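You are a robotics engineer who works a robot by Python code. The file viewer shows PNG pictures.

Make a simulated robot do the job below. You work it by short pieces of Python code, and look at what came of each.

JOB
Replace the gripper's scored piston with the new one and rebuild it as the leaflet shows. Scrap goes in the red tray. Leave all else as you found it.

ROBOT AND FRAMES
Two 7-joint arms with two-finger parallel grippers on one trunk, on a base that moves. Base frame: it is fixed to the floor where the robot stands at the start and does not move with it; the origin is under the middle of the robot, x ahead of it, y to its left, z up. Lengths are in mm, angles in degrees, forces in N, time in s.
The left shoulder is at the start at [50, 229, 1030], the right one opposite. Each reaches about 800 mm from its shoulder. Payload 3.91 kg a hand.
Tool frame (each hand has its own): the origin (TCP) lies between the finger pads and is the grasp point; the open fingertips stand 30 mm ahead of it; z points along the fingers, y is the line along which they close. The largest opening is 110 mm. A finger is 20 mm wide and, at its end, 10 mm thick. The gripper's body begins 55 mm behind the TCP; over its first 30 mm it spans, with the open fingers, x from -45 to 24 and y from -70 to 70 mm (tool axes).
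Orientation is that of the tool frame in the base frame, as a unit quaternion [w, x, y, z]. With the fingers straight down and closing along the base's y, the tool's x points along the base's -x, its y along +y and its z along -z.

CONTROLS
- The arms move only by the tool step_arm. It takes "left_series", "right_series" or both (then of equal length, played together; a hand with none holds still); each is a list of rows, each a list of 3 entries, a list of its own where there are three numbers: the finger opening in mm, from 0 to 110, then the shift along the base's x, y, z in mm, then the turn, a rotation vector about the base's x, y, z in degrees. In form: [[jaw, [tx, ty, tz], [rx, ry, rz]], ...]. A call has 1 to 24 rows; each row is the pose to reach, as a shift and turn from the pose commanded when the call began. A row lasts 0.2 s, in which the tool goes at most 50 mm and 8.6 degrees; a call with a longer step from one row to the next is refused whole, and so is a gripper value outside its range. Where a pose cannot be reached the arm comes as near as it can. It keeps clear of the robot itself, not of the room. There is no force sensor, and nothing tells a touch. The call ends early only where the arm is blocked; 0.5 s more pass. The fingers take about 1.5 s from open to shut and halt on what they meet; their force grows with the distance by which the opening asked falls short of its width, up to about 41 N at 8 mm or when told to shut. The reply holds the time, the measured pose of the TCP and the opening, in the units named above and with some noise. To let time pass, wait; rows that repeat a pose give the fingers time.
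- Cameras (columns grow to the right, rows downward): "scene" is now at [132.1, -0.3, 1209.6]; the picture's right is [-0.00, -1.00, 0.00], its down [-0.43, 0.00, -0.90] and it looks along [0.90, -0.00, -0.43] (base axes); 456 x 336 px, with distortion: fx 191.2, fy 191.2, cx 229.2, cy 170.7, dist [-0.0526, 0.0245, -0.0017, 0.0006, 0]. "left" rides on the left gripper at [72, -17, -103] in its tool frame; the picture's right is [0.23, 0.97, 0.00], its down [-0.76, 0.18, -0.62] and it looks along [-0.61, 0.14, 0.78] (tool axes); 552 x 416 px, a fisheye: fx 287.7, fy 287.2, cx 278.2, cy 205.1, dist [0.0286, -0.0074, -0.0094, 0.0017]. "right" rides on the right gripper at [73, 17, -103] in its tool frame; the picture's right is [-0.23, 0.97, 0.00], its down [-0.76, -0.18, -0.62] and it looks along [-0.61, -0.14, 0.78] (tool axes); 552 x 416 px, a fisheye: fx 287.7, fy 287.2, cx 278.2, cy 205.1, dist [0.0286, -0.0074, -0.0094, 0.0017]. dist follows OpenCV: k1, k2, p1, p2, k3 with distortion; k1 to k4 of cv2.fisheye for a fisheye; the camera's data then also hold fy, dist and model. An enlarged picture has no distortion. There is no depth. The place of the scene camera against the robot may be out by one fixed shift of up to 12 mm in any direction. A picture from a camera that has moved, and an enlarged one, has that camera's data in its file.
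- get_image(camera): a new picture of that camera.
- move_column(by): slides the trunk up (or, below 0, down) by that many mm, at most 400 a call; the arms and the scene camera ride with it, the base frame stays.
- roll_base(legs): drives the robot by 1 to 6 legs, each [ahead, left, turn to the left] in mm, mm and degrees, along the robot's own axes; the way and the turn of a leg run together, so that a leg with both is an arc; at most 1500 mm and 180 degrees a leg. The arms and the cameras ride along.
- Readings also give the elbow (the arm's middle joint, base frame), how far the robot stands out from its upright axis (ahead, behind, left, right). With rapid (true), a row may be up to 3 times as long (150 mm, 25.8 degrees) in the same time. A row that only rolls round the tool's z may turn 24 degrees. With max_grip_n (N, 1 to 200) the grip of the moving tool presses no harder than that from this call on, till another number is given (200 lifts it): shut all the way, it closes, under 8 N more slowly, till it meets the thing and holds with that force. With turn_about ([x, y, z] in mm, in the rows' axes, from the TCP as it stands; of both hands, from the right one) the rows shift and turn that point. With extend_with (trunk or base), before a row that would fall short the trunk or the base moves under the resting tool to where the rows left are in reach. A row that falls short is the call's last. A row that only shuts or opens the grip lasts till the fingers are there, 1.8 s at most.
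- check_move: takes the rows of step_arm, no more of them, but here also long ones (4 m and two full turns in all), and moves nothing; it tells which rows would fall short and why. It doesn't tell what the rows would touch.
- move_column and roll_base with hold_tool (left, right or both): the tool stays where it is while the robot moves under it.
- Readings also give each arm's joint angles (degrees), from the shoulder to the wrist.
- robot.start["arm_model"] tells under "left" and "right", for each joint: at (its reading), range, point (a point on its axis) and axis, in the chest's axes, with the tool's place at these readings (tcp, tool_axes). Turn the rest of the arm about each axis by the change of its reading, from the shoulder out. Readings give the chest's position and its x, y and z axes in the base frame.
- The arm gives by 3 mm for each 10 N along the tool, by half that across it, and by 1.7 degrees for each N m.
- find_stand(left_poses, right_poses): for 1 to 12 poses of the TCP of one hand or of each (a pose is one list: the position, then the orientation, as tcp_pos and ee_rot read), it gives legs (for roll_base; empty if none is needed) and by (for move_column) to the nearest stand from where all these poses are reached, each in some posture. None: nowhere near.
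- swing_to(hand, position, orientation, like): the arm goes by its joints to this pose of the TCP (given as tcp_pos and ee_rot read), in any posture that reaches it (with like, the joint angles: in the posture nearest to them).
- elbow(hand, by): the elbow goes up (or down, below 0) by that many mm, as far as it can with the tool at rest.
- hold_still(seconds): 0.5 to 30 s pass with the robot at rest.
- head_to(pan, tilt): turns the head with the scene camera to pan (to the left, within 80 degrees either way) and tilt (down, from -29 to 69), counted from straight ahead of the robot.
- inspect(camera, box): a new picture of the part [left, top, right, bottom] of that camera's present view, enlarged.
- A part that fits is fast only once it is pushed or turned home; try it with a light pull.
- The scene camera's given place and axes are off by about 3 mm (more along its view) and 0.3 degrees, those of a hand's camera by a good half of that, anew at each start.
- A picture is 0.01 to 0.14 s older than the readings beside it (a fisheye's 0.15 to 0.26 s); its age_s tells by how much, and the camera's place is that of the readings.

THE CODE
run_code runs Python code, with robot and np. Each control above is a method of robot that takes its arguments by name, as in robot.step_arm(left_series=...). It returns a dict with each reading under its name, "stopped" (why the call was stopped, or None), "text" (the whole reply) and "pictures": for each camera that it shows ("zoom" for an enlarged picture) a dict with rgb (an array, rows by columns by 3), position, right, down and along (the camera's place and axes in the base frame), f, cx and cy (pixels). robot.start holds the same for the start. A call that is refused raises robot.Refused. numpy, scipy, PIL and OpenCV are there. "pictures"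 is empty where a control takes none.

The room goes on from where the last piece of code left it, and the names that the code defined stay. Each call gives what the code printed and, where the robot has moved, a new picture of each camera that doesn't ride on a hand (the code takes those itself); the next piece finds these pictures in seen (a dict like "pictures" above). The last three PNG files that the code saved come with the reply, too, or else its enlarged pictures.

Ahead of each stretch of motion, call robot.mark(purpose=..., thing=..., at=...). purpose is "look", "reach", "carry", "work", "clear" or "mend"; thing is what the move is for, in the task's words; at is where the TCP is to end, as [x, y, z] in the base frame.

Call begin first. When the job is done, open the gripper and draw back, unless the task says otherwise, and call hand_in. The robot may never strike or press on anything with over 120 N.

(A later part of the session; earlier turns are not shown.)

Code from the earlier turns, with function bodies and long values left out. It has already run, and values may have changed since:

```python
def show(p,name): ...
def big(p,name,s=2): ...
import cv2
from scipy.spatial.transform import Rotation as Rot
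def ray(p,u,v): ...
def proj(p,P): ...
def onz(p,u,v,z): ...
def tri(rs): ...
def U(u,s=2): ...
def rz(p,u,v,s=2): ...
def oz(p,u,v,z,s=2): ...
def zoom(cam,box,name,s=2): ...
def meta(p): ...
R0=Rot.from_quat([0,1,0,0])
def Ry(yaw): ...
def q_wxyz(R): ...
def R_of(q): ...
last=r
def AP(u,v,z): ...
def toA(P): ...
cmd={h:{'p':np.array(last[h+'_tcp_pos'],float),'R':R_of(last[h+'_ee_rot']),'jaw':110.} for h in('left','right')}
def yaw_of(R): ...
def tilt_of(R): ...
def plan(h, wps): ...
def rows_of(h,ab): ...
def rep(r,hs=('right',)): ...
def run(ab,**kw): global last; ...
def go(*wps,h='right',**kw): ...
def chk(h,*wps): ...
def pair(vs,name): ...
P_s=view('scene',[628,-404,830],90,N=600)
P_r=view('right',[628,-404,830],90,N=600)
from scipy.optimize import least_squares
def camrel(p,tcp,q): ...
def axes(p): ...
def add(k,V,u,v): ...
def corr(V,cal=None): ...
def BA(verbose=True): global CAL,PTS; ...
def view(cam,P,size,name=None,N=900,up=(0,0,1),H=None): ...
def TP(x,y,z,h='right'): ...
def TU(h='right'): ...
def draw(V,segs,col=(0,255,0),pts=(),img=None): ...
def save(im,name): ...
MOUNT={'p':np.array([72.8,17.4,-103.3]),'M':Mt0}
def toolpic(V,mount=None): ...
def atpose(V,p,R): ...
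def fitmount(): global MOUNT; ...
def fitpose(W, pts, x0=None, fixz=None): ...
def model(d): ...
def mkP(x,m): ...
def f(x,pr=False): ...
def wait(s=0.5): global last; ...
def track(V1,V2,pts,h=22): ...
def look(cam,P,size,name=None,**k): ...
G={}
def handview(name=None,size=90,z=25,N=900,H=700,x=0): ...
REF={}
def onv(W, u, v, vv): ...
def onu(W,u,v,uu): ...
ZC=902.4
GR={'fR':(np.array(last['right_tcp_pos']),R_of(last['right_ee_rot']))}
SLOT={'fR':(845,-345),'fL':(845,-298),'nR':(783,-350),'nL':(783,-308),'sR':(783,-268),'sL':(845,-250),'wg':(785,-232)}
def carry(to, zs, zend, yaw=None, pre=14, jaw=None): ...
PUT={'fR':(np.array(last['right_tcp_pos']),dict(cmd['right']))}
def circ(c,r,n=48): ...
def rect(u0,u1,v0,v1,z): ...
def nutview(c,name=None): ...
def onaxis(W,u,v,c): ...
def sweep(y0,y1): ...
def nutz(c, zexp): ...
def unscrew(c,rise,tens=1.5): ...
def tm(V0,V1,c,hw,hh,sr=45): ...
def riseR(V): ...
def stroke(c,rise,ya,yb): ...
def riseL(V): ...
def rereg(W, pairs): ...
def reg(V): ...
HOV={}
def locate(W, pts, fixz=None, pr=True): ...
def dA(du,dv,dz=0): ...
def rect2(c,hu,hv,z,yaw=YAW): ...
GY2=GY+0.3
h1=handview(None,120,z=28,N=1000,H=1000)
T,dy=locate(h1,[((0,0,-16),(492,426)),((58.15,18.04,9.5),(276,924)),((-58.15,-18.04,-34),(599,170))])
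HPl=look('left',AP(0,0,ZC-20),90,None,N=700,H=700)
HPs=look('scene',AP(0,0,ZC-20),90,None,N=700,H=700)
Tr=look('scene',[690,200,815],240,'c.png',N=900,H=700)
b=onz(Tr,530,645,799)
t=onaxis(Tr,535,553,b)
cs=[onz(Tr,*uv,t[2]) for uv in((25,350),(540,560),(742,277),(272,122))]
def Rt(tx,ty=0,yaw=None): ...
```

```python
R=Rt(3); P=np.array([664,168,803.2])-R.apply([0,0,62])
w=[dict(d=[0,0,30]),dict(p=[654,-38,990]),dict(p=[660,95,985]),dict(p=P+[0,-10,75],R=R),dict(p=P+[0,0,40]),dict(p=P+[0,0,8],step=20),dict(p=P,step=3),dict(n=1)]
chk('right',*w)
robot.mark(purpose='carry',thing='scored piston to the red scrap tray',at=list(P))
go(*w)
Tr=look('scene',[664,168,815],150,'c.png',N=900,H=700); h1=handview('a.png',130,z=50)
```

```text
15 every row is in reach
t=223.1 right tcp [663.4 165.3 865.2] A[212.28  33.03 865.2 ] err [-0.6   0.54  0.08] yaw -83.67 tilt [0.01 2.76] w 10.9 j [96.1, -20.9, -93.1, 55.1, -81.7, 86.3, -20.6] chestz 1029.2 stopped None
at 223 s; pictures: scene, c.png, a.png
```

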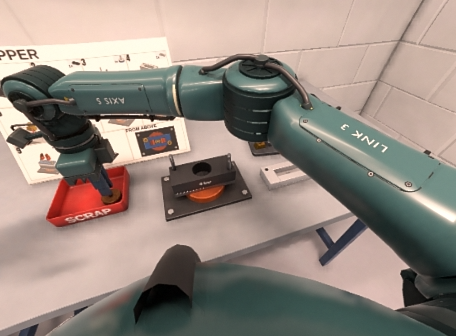

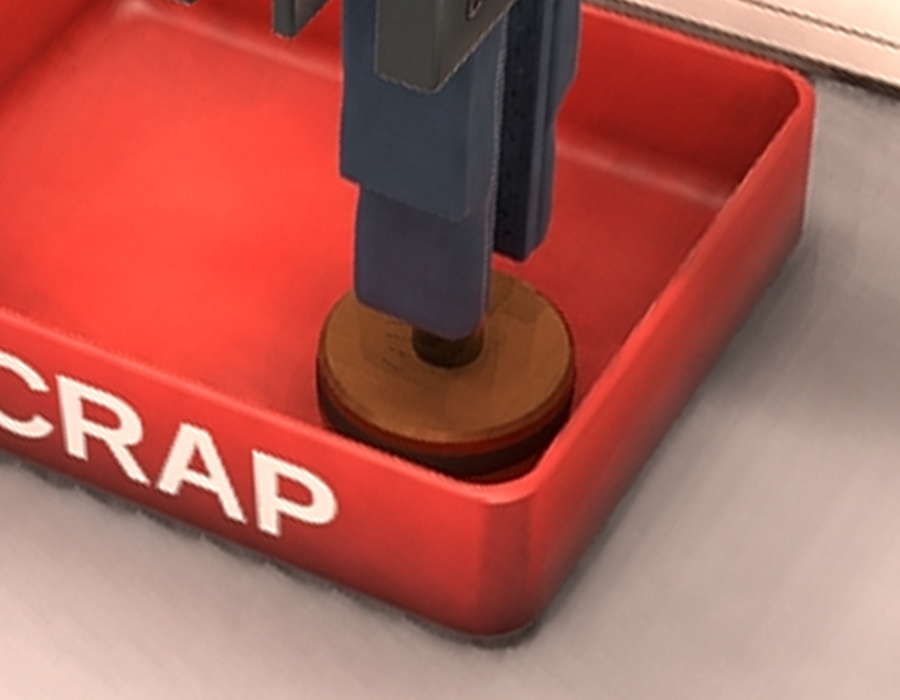

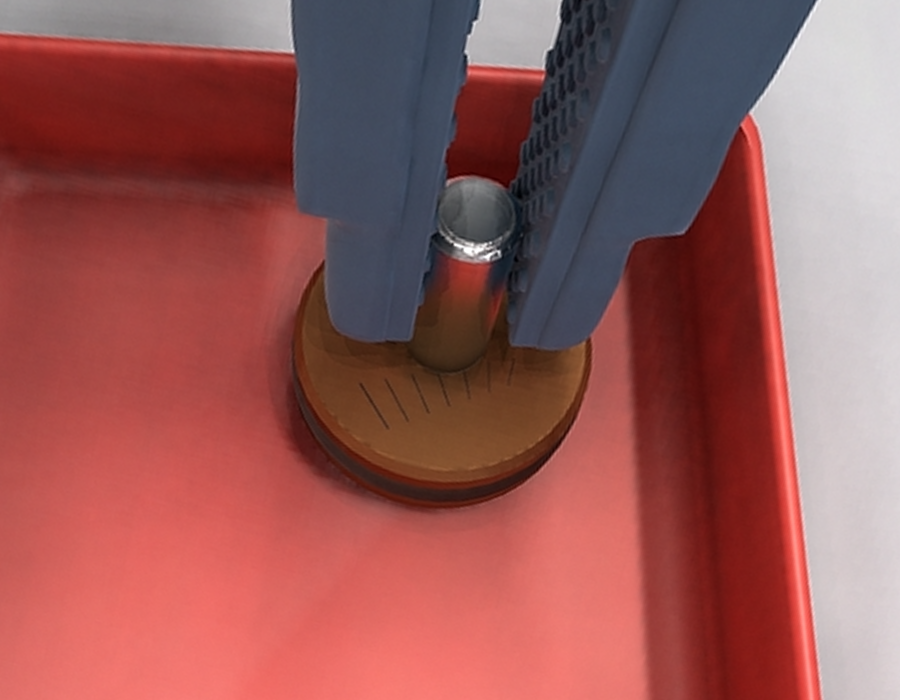

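```python
go(dict(d=[0,0,-1.5]),dict(n=1))
robot.mark(purpose='clear',thing='scored piston',at=list(P+[0,0,40]))
go(dict(jaw=30),dict(n=1),dict(p=P+[0,-2,35]))
a=onz(atpose(P_r,np.array([601.6,-234.5,986.6]),R0),247,175,846); b=onz(reg(P_s),251,118,846); print(a,b)
NP=np.array([*((a+b)/2)[:2],861.0])
robot.mark(purpose='reach',thing='new piston',at=list(NP))
go(dict(p=[662,135,950]),dict(p=[655,60,978],R=Ry(GY2)),dict(p=[645,-250,960],step=48),dict(p=NP+[0,25,55]),dict(p=NP+[0,0,32]),dict(p=NP+[0,0,8]),dict(p=NP),dict(n=2))
h1=handview('a.png',120,z=50,N=1000,H=1000); Vs=look('scene',NP-[0,0,35],90,'b.png',H=800)
Tr=look('scene',[664,168,815],150,'c.png',N=900,H=700)
```

```text
t=223.6 right tcp [663.4 165.4 865.2] A[212.38  33.04 865.2 ] err [-0.6   0.64  1.58] yaw -83.67 tilt [0.01 2.76] w 10.9 j [96.1, -20.9, -93.1, 54.9, -81.7, 86.3, -20.6] chestz 1029.2 stopped None
t=225.1 right tcp [661.7 161.7 899.3] A[208.89  30.96 899.3 ] err [-2.3  -1.06 -0.82] yaw -83.67 tilt [0.01 2.76] w 30.0 j [99.5, -20.2, -90.5, 55.3, -79.9, 89.2, -20.6] chestz 1029.1 stopped None
[ 638.47 -410.65  846.  ] [ 637.83 -411.64  846.  ]
t=229.3 right tcp [ 637.9 -412.1  860. ] A[-359.06  -54.18  860.  ] err [-0.25 -0.95 -1.  ] yaw -83.68 tilt [ 0.09 -0.08] w 30.0 j [92.5, 77.5, -88.9, 110.4, -88.4, 93.1, -63.4] chestz 1029.5 stopped None
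at 229 s; pictures: scene, a.png, b.png, c.png
```

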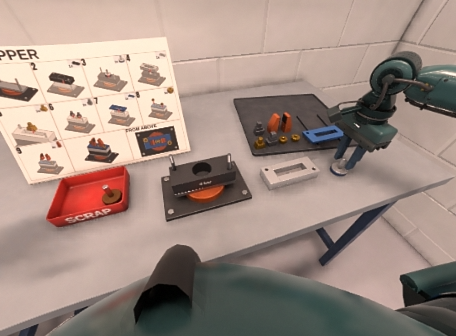

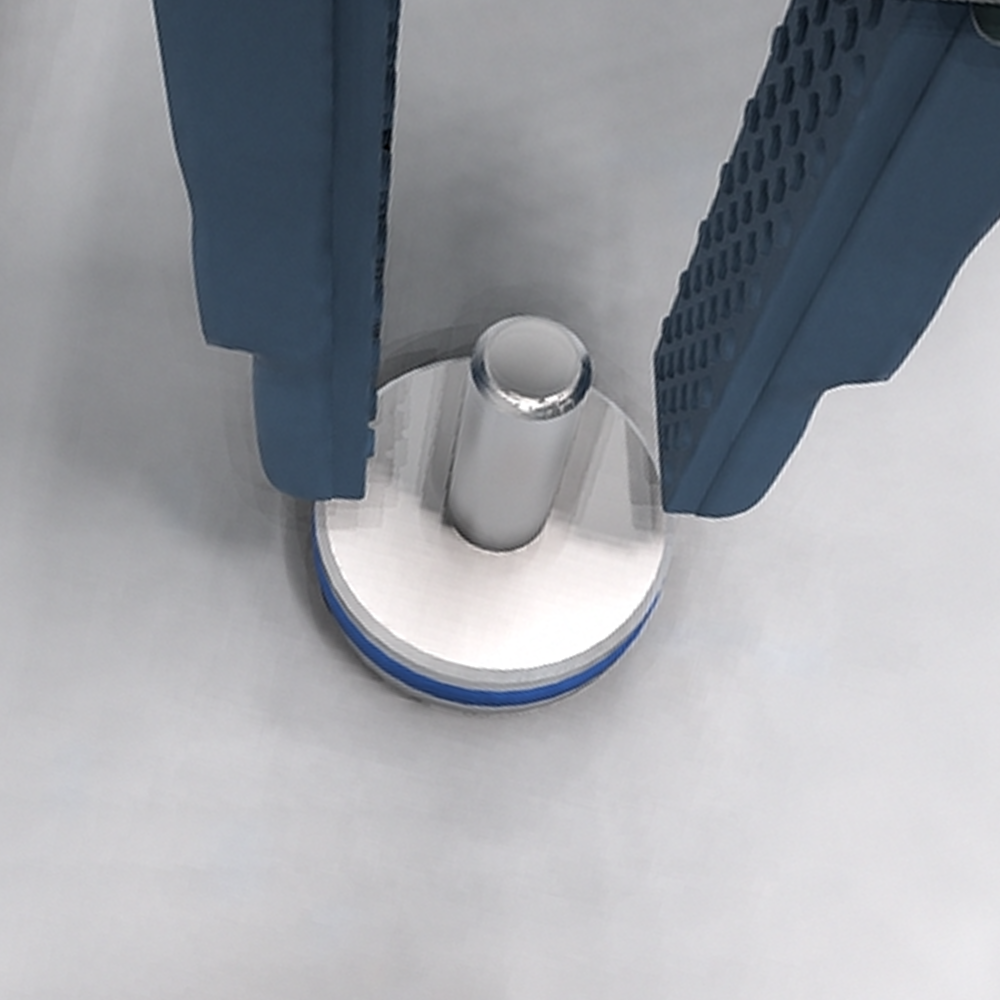

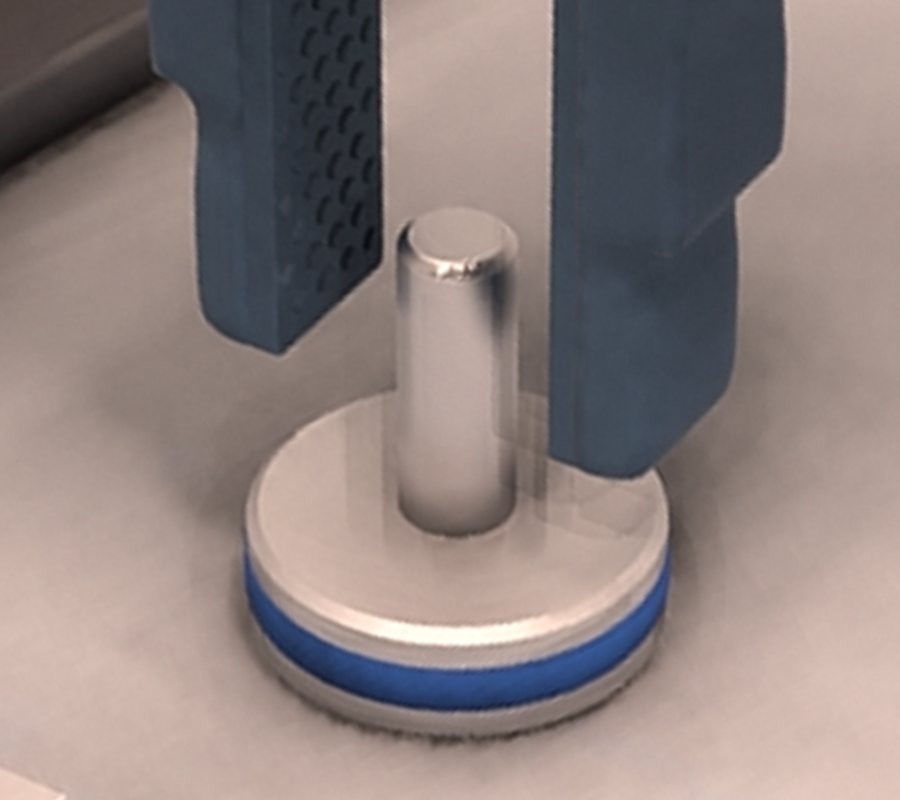

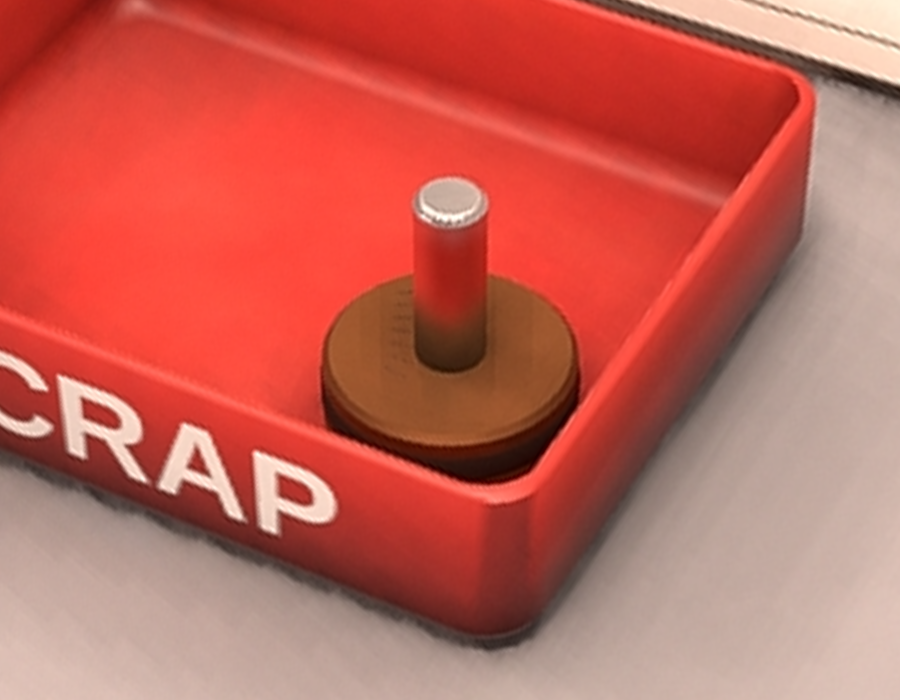

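```python
def intool(W):
    c=[(W['tcp'],W['Rm']),(W['cmd']['p'],W['cmd']['R'])]
    e=[np.linalg.norm(R.inv().apply(W['position']-p)-MOUNT['p']) for p,R in c]; p,R=c[int(np.argmin(e))]; assert min(e)<0.05,e
    T=dict(W); T['position']=MOUNT['p']
    for k in('right','down','along'): T[k]=R.inv().apply(W[k])
    return T
def canon(W,P,size,N=800,H=800):
    T=intool(W); a=np.array(P,float)-MOUNT['p']; D=np.linalg.norm(a); a/=D
    rt=np.cross(a,[-1,0,0]); rt/=np.linalg.norm(rt); dn=np.cross(a,rt); f=D*N/size
    V={'position':MOUNT['p'],'right':rt,'down':dn,'along':a,'f':f,'cx':(N-1)/2,'cy':(H-1)/2}
    uu,vv=np.meshgrid(np.arange(N),np.arange(H)); d=((uu-V['cx'])/f)[...,None]*rt+((vv-V['cy'])/f)[...,None]*dn+a
    c=d@np.array([T['right'],T['down'],T['along']]).T
    V['rgb']=cv2.remap(T['rgb'],(c[...,0]/c[...,2]*T['f']+T['cx']).astype('float32'),(c[...,1]/c[...,2]*T['f']+T['cy']).astype('float32'),cv2.INTER_CUBIC)
    return V
def tz(V,u,v,z): return onz(V,u,v,z)
def pistonfit(T,top,rim):
    # tool-frame centre from the rod's top and points on the disc's upper rim
    def f(x):
        r=[]
        for uv in rim:
            q=onz(T,*uv,x[2]); r.append(np.hypot(q[0]-x[0],q[1]-x[1])-x[3])
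        q=onz(T,*top,x[2]-34.0); r+=list(q[:2]-x[:2]); r.append((x[3]-20)*0.05)
        return r
    s=least_squares(f,[0,0,48,20]); return s.x,np.round(s.fun,1)
print(onz(intool(HOV['po']),541,339,15),onz(intool(h1),532,355,15))
print(onz(intool(HOV['po']),503,532,49),onz(intool(h1),499,552,49),onz(intool(HOV['po']),505,649,49),onz(intool(h1),497,669,49))
c1=canon(HOV['po'],[0,0,40],80); c2=canon(h1,[0,0,40],80)
segs=[circ([0,0,15],5),circ([0,0,49],20),circ([0,0,49],6)]
save(np.hstack([draw(c1,segs),draw(c2,segs)]),'a.png')
```

```text
[-0.73 -0.41 15.  ] [ 0.6   0.09 15.  ]
[ 5.11 -0.25 49.  ] [ 6.77 -0.38 49.  ] [19.76 -0.42 49.  ] [21.12 -0.13 49.  ]
at 229 s; pictures: a.png
```

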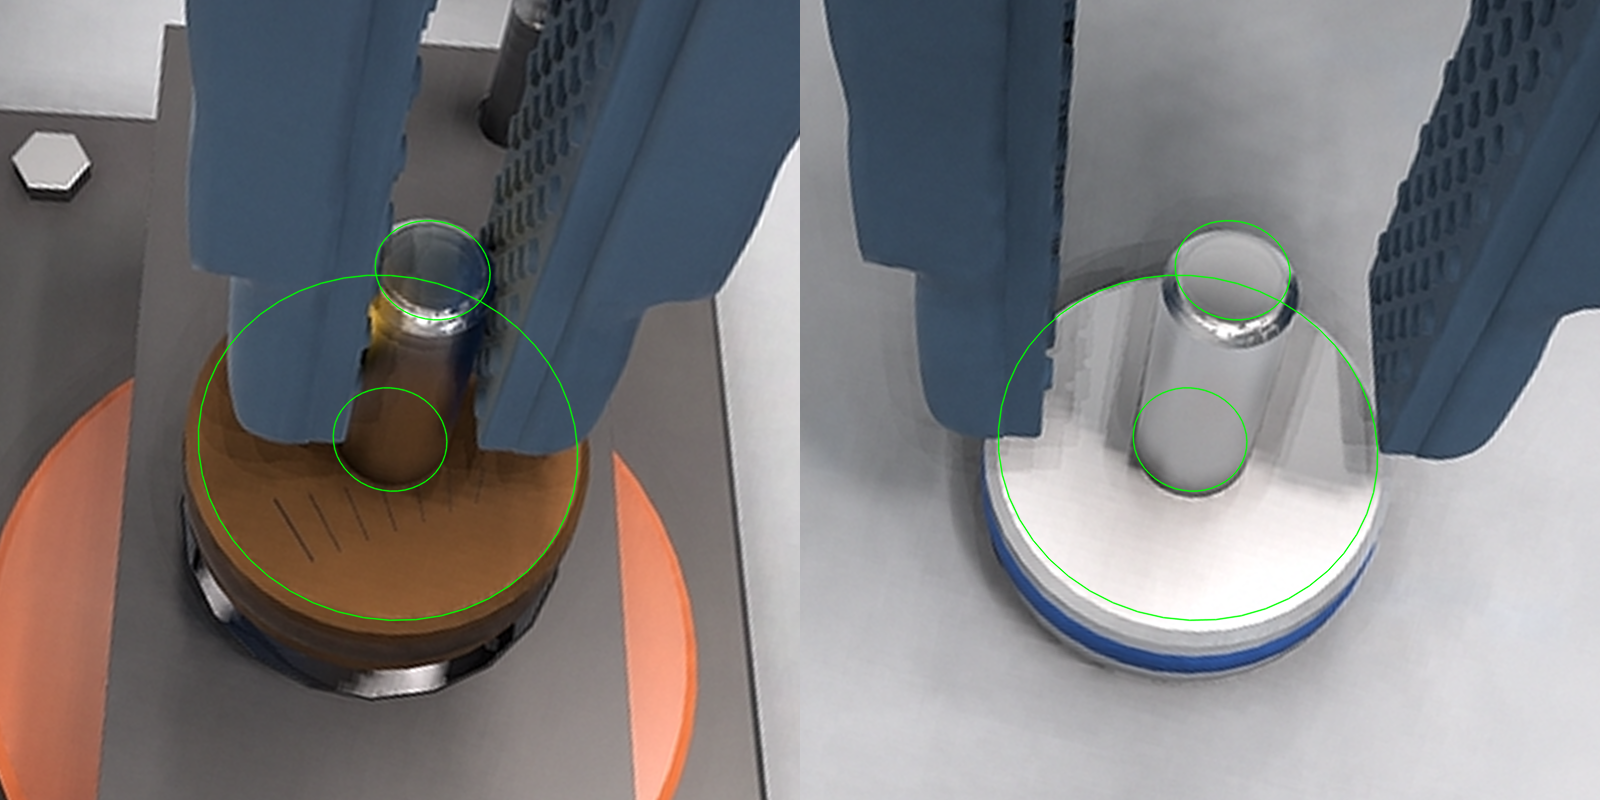

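```python
go(dict(jaw=0),dict(n=1))
hp=handview(None,120,z=50,N=1000,H=1000)
Pin=AP(-0.4,0.6,ZC+34)
robot.mark(purpose='carry',thing='new piston into the bore',at=list(AP(-0.4,0.6,ZC-1)))
go(dict(d=[0,0,12],step=6),dict(p=NP+[0,8,55]),dict(p=[643,-310,965]),dict(p=[650,-150,992]),dict(p=Pin+[0,-10,52]),dict(p=Pin+[0,0,32]),dict(p=Pin+[0,0,6]),dict(p=Pin),dict(n=2))
h1=handview(None,120,z=50,N=1000,H=1000); Vl=look('left',AP(0,0,ZC-28),64,None,N=800,H=700); Vs=look('scene',AP(0,0,ZC-28),64,None,N=800,H=700)
pair([Vl,Vs],'b.png')
c2=canon(h1,[0,0,40],80); save(np.hstack([draw(c1,segs),draw(c2,segs)]),'a.png')
```

```text
t=230.7 right tcp [ 637.6 -411.4  860.6] A[-358.33  -54.4   860.6 ] err [-0.55 -0.25 -0.4 ] yaw -83.68 tilt [ 0.09 -0.08] w 10.6 j [92.5, 77.5, -88.9, 110.5, -88.4, 93.1, -63.2] chestz 1029.5 stopped None
t=234.8 right tcp [652.1 -49.5 935.6] A[ -0.07  -1.21 935.6 ] err [-1.84  0.13 -0.8 ] yaw -83.68 tilt [ 0.09 -0.08] w 10.6 j [102.0, 18.8, -86.9, 98.0, -77.8, 95.3, -16.2] chestz 1032.3 stopped None
at 235 s; pictures: scene, b.png, a.png
```

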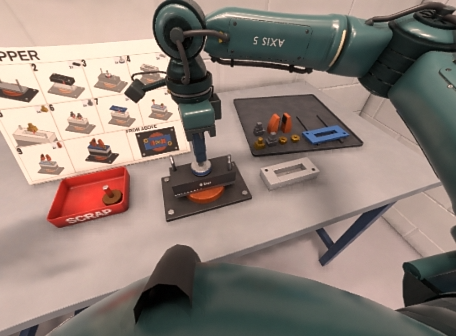

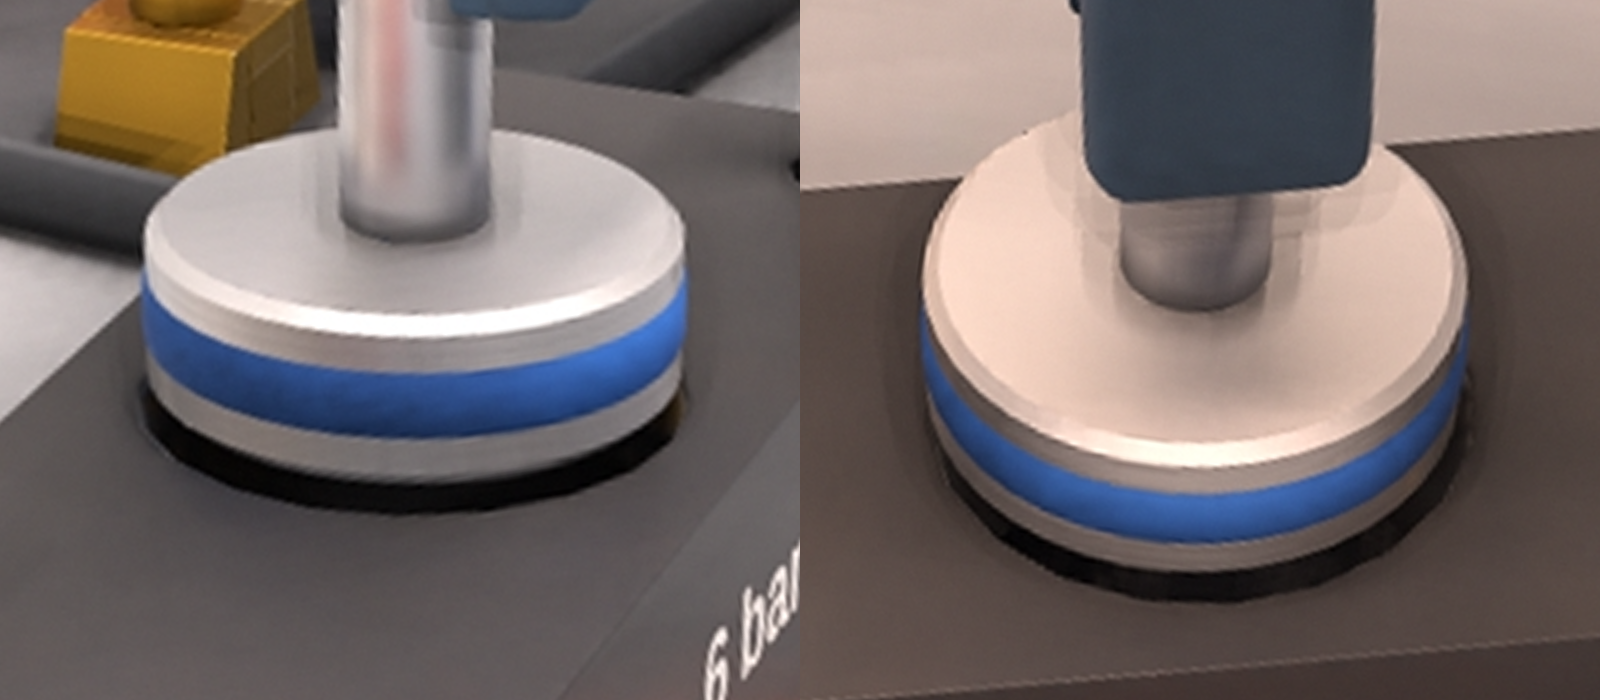

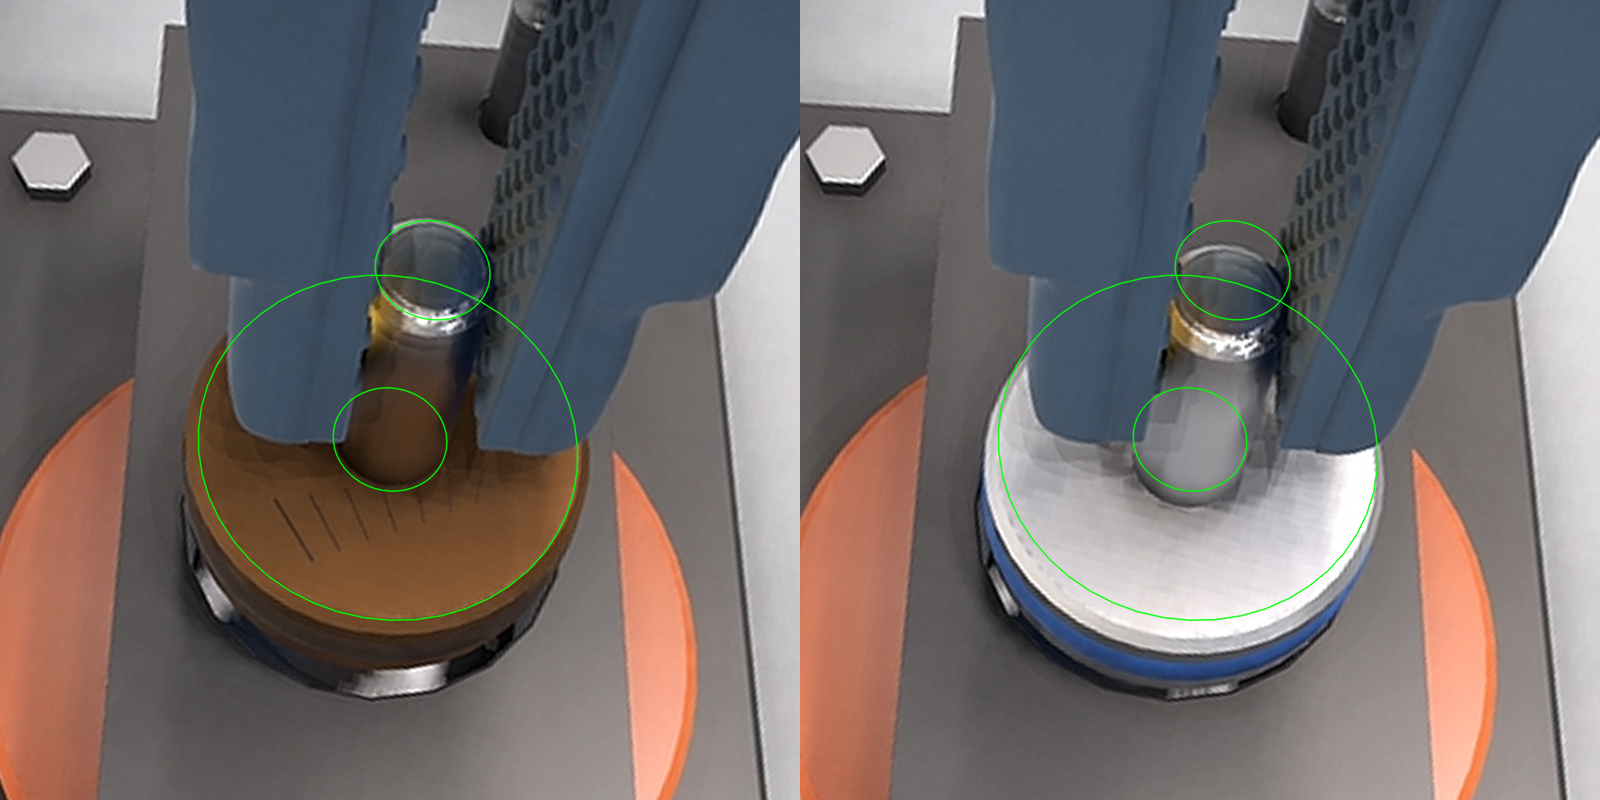

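```python
robot.mark(purpose='work',thing='press the new piston into the bore',at=list(AP(-0.9,0.7,ZC-2)))
go(dict(d=dA(-0.5,0.1,-1)),dict(d=[0,0,-8],step=2),dict(n=1))
Vl=look('left',AP(0,0,ZC-28),64,None,N=800,H=700); Vs=look('scene',AP(0,0,ZC-28),64,None,N=800,H=700)
pair([Vl,Vs],'b.png')
```

```text
t=236.0 right tcp [653.4 -50.7 927.9] A[ -1.4   -0.05 927.9 ] err [-0.69 -0.58  0.5 ] yaw -83.68 tilt [ 0.09 -0.08] w 10.6 j [101.1, 19.0, -87.5, 98.4, -78.8, 94.5, -16.2] chestz 1032.3 stopped None
at 236 s; pictures: scene, b.png
```

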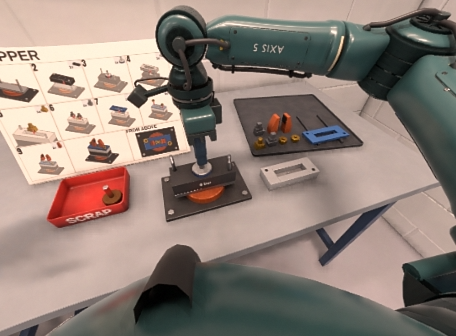

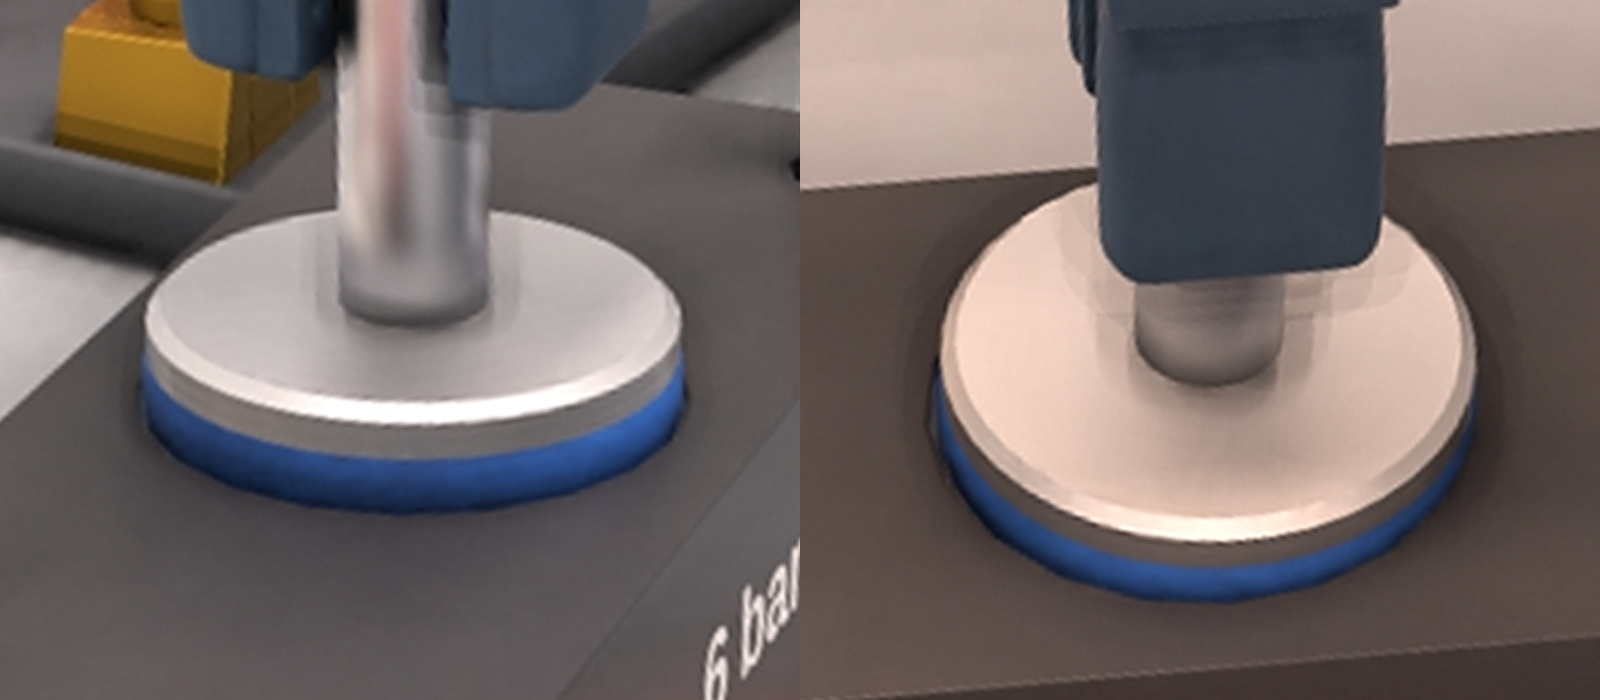

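```python
p=cmd['right']['p']+dA(0.4,0); 
go(dict(p=[p[0],p[1],ZC+5],step=5),dict(p=[p[0],p[1],ZC-3.5],step=2),dict(n=1))
Vl=look('left',AP(0,0,ZC-25),70,'b.png',H=700); h1=handview(None,120,z=28,N=1000,H=1000)
save(np.hstack([canon(REF['po'],[0,0,30],90)['rgb'],canon(h1,[0,0,30],90)['rgb']]),'a.png')
```

```text
t=238.3 right tcp [653.7 -48.3 904.3] A[  0.95   0.5  904.3 ] err [-0.35  1.42  5.4 ] yaw -83.76 tilt [0.32 0.02] w 10.6 j [98.9, 19.0, -89.1, 99.3, -81.3, 92.5, -15.7] chestz 1031.0 stopped None
at 238 s; pictures: scene, b.png, a.png
```

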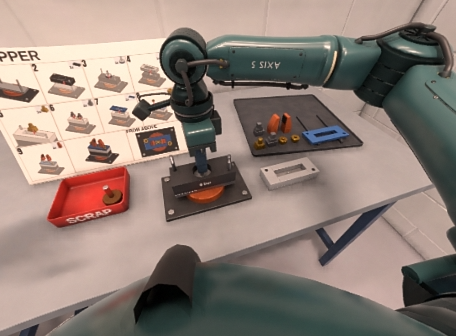

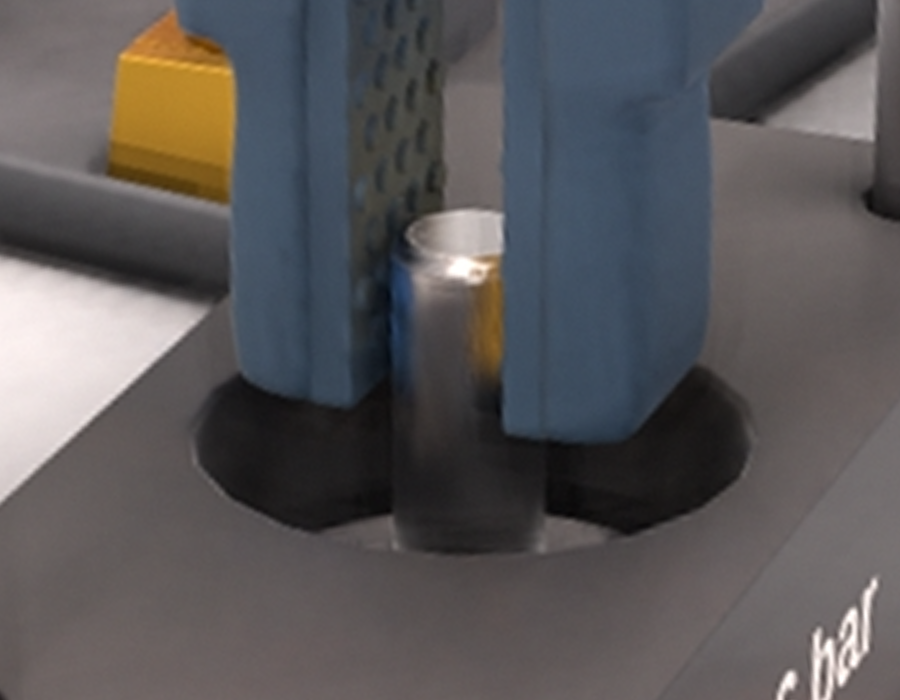

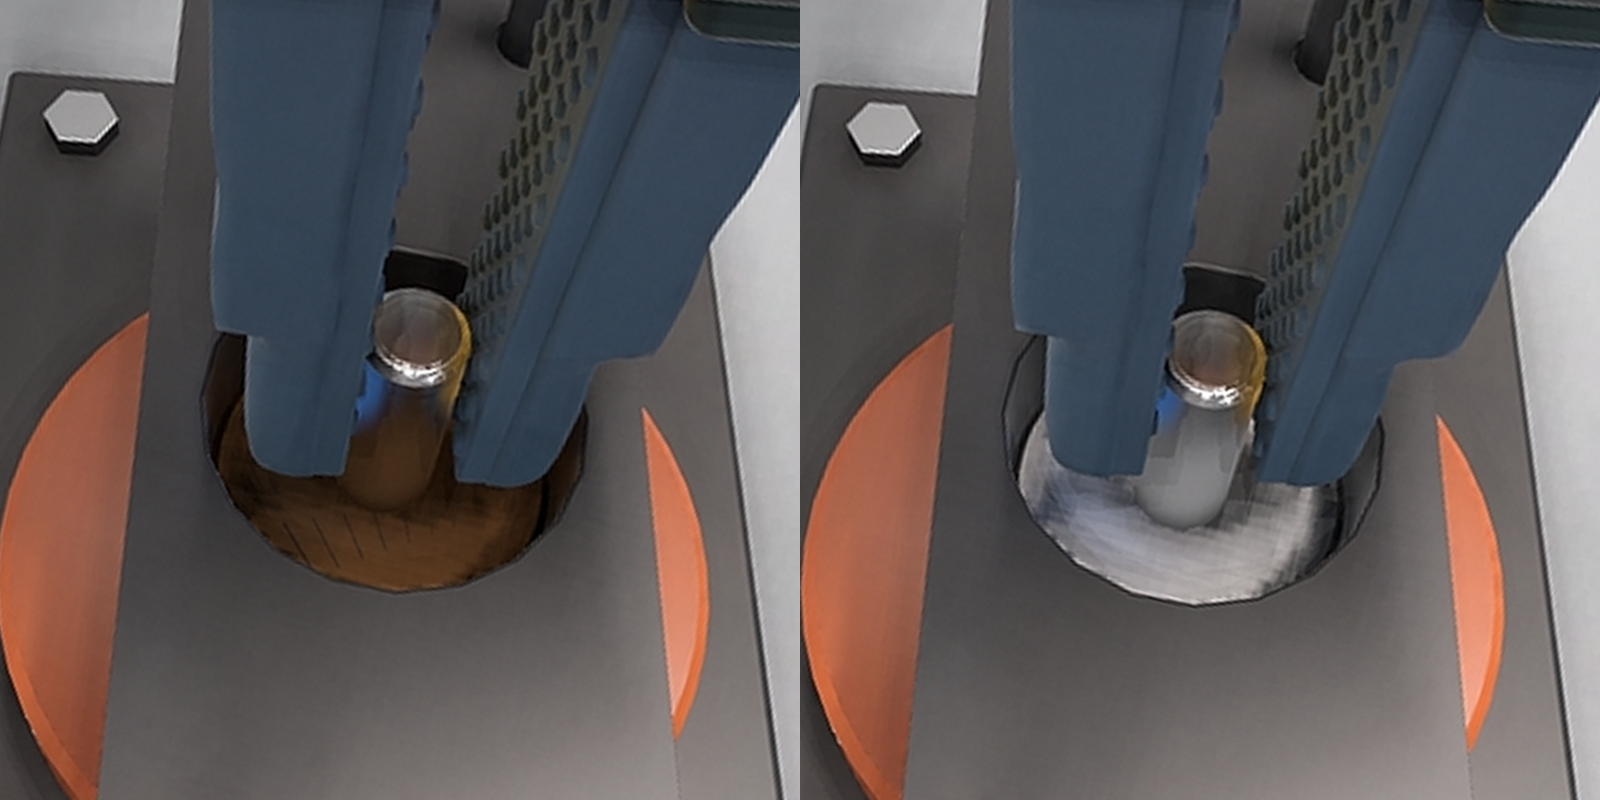

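```python
Vl0=Vl
go(dict(p=[p[0],p[1],905.3],step=2.2),dict(n=2))
Vl=look('left',AP(0,0,ZC-25),70,None,H=700); pair([Vl0,Vl],'b.png')
print('rod',tm(Vl0,Vl,(450,245),45,35),'bore',tm(Vl0,Vl,(240,490),50,45),'finger',tm(Vl0,Vl,(570,425),60,30))
```

```text
t=239.5 right tcp [655.  -49.1 905.3] A[  0.02   1.71 905.3 ] err [0.95 0.62 0.  ] yaw -83.84 tilt [0. 0.] w 10.6 j [100.1, 19.0, -90.0, 99.2, -80.0, 91.8, -15.9] chestz 1030.5 stopped None
rod (array([  0.8 , -10.75], dtype=float32), 0.9893386960029602) bore (array([-0.95, -7.18], dtype=float32), 0.9971103668212891) finger (array([  3.1 , -10.22], dtype=float32), 0.9909573197364807)
at 240 s; pictures: scene, b.png
```

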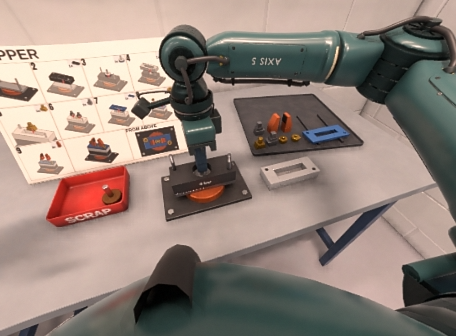

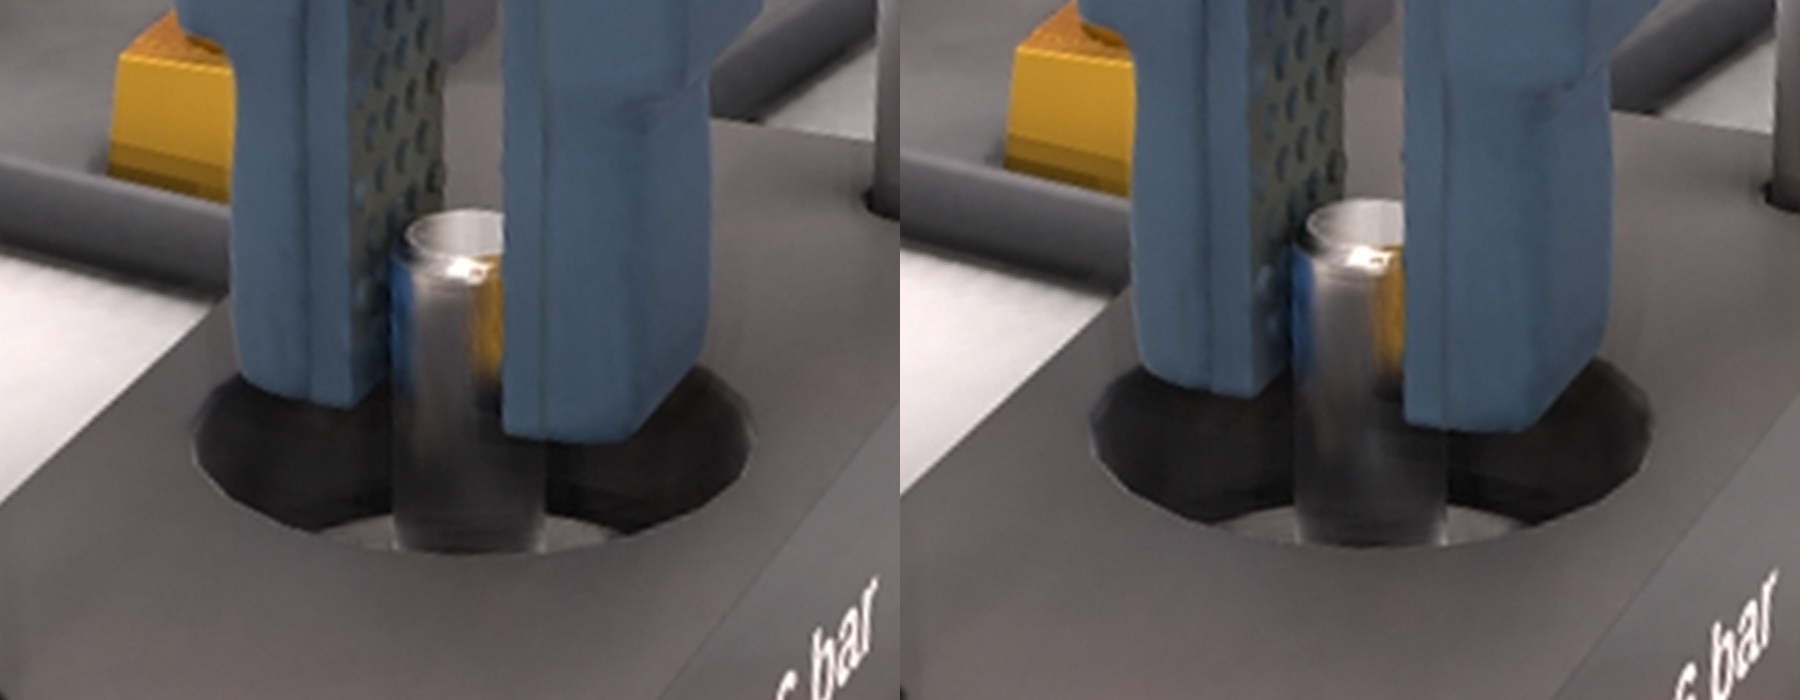

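```python
go(dict(d=[0,0,1.5]),dict(n=2))
Vl=look('left',AP(0,0,ZC-25),70,None,H=700); pair([Vl0,Vl],'b.png')
print('rod',tm(Vl0,Vl,(450,245),45,35),'bore',tm(Vl0,Vl,(240,490),50,45),'finger',tm(Vl0,Vl,(570,425),60,30))
```

```text
t=240.2 right tcp [655.1 -49.9 906.5] A[ -0.79   1.73 906.5 ] err [ 1.05 -0.18 -0.3 ] yaw -83.84 tilt [0. 0.] w 10.6 j [100.2, 19.0, -89.9, 99.2, -79.9, 92.0, -15.9] chestz 1030.7 stopped None
rod (array([-14.17, -22.03], dtype=float32), 0.990111768245697) bore (array([-13.09,  -1.1 ], dtype=float32), 0.9945497512817383) finger (array([-13.58, -22.14], dtype=float32), 0.9920456409454346)
at 240 s; pictures: scene, b.png
```

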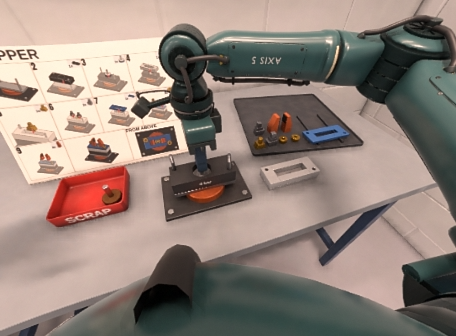

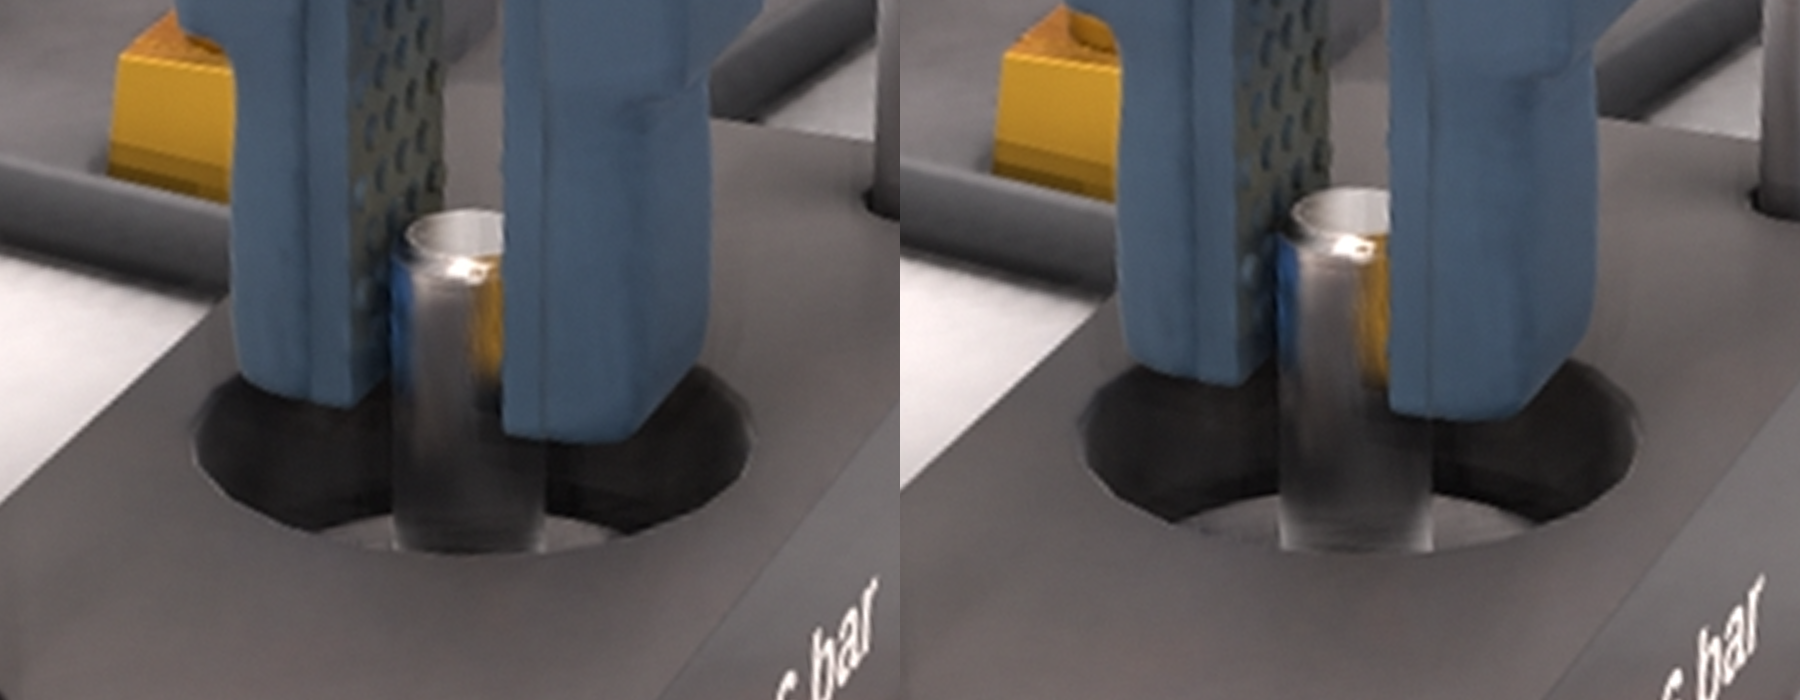

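```python
robot.mark(purpose='work',thing='press the new piston home again',at=[p[0],p[1],904])
go(dict(p=[p[0],p[1],936.5],step=10),dict(n=1),dict(p=[p[0],p[1],930],step=2.2),dict(p=[p[0],p[1],908],step=6),dict(p=[p[0],p[1],895.5],step=2.5),dict(n=2))
Vp=look('left',AP(0,0,ZC-25),70,None,H=700)
print('pressed rod',tm(Vl0,Vp,(450,245),45,35),'bore',tm(Vl0,Vp,(240,490),50,45),'finger',tm(Vl0,Vp,(570,425),60,30))
go(dict(p=[p[0],p[1],906.0],step=3),dict(n=2))
Vl=look('left',AP(0,0,ZC-25),70,None,H=700); pair([Vp,Vl],'b.png')
print('pulled rod',tm(Vl0,Vl,(450,245),45,35),'bore',tm(Vl0,Vl,(240,490),50,45),'finger',tm(Vl0,Vl,(570,425),60,30))
```

```text
t=243.9 right tcp [653.6 -48.5 904.3] A[  0.76   0.38 904.3 ] err [-0.45  1.22  8.8 ] yaw -83.84 tilt [0.4 0.1] w 10.6 j [99.7, 19.1, -89.7, 99.3, -80.7, 91.8, -15.8] chestz 1031.0 stopped None
pressed rod (array([-13.05,  -8.28], dtype=float32), 0.9847633242607117) bore (array([-10.54,  -7.43], dtype=float32), 0.9956761598587036) finger (array([-11.91,  -6.87], dtype=float32), 0.9904956221580505)
t=245.2 right tcp [653.8 -49.9 906.2] A[ -0.65   0.43 906.2 ] err [-0.25 -0.18  0.2 ] yaw -83.84 tilt [ 0.09 -0.24] w 10.6 j [99.9, 19.1, -89.6, 99.3, -80.3, 92.2, -15.9] chestz 1031.0 stopped None
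pulled rod (array([  4.26, -19.33], dtype=float32), 0.9888842105865479) bore (array([-3.26, -5.79], dtype=float32), 0.9971948266029358) finger (array([  5.13, -18.07], dtype=float32), 0.9921314716339111)
at 245 s; pictures: scene, b.png
```

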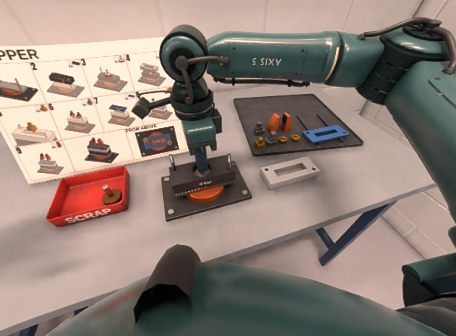

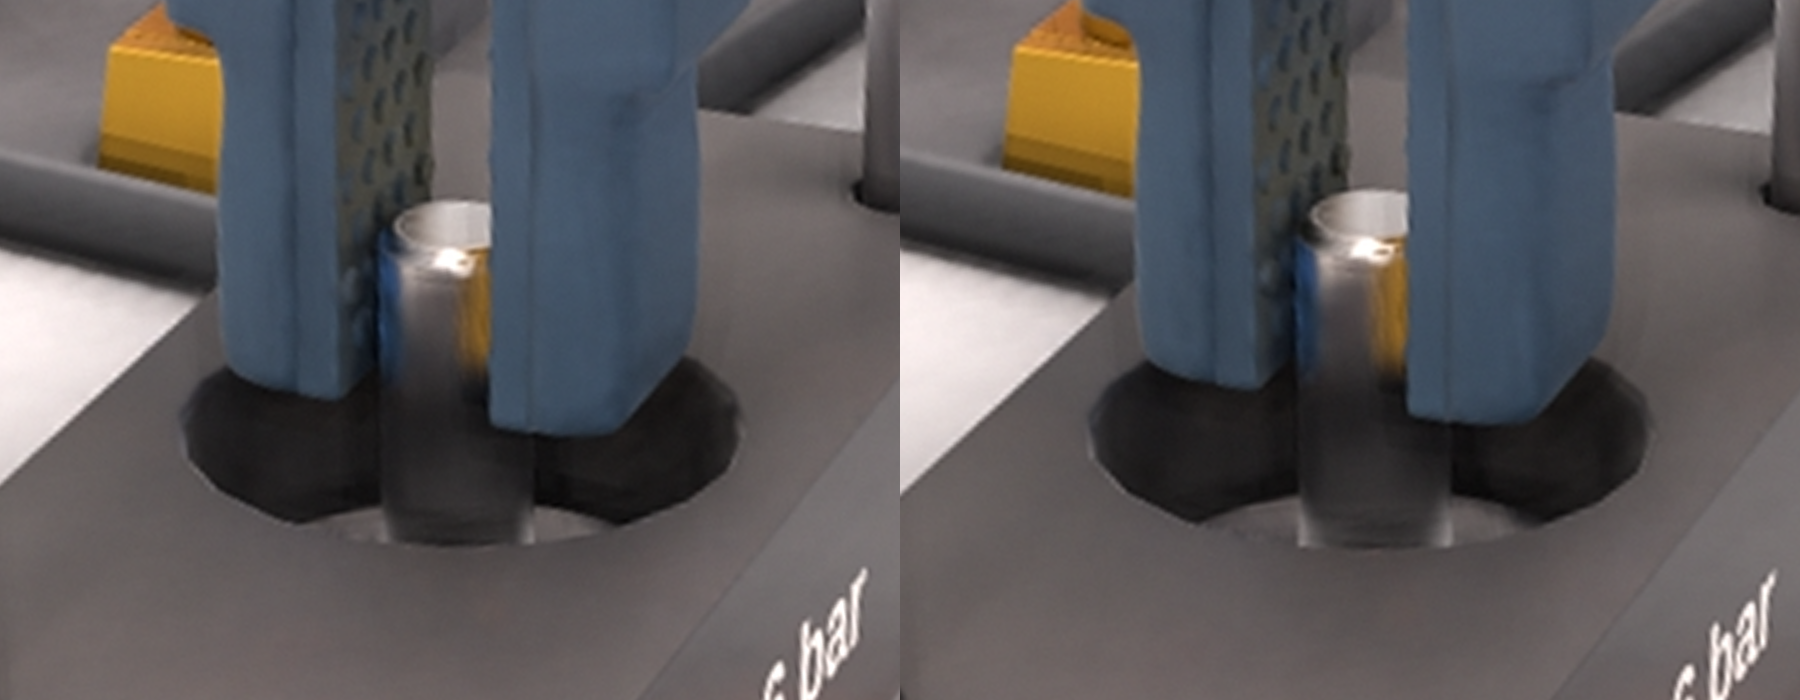

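```python
go(dict(p=[p[0]+0.2,p[1],903.3],step=1.5),dict(n=1))
robot.mark(purpose='clear',thing='new piston',at=[p[0],p[1],945])
go(dict(jaw=26),dict(n=1),dict(d=[0,0,30]))
x,y=SLOT['hs']; Ph=PUT['hs'][1]['p']+[0,0,1.0]
robot.mark(purpose='reach',thing='grey housing',at=list(Ph))
go(dict(p=[653,-62,968],jaw=45),dict(p=[652,-170,960],jaw=70),dict(p=Ph+[0,15,70]),dict(p=Ph+[0,0,38]),dict(p=Ph+[0,0,8]),dict(p=Ph),dict(n=2))
h1=handview(None,130,z=15,N=1000,H=1000)
ca=canon(REF['hs'],[8,0,12],130,800,900); cb=canon(h1,[8,0,12],130,800,900); pair([ca,cb],'a.png')
Bl=look('left',AP(0,0,ZC-25),70,None,N=700,H=700); Bs=look('scene',AP(0,0,ZC-25),70,None,N=700,H=700)
segs=[circ(AP(0,0,ZC-16),5),circ(AP(0,0,ZC-34),21.6)]; save(np.hstack([draw(Bl,segs),draw(Bs,segs)]),'b.png')
```

```text
t=245.9 right tcp [654.5 -49.8 903.9] A[ -0.63   1.14 903.9 ] err [ 0.25 -0.08  0.6 ] yaw -83.68 tilt [ 0.17 -0.15] w 10.6 j [99.7, 19.1, -89.7, 99.3, -80.5, 92.0, -15.9] chestz 1031.2 stopped None
t=247.2 right tcp [653.  -50.2 932.8] A[ -0.86  -0.39 932.8 ] err [-1.25 -0.48 -0.5 ] yaw -83.68 tilt [ 0.01 -0.16] w 26.1 j [102.2, 18.9, -87.5, 98.0, -77.8, 94.7, -16.4] chestz 1031.0 stopped None
t=249.9 right tcp [ 648.9 -267.7  835.5] A[-216.67  -27.77  835.5 ] err [-1.1  0.3 -1. ] yaw -83.68 tilt [ 0.01 -0.16] w 69.2 j [91.6, 57.7, -92.8, 115.3, -90.0, 88.3, -38.8] chestz 1029.7 stopped None
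at 250 s; pictures: scene, a.png, b.png
```

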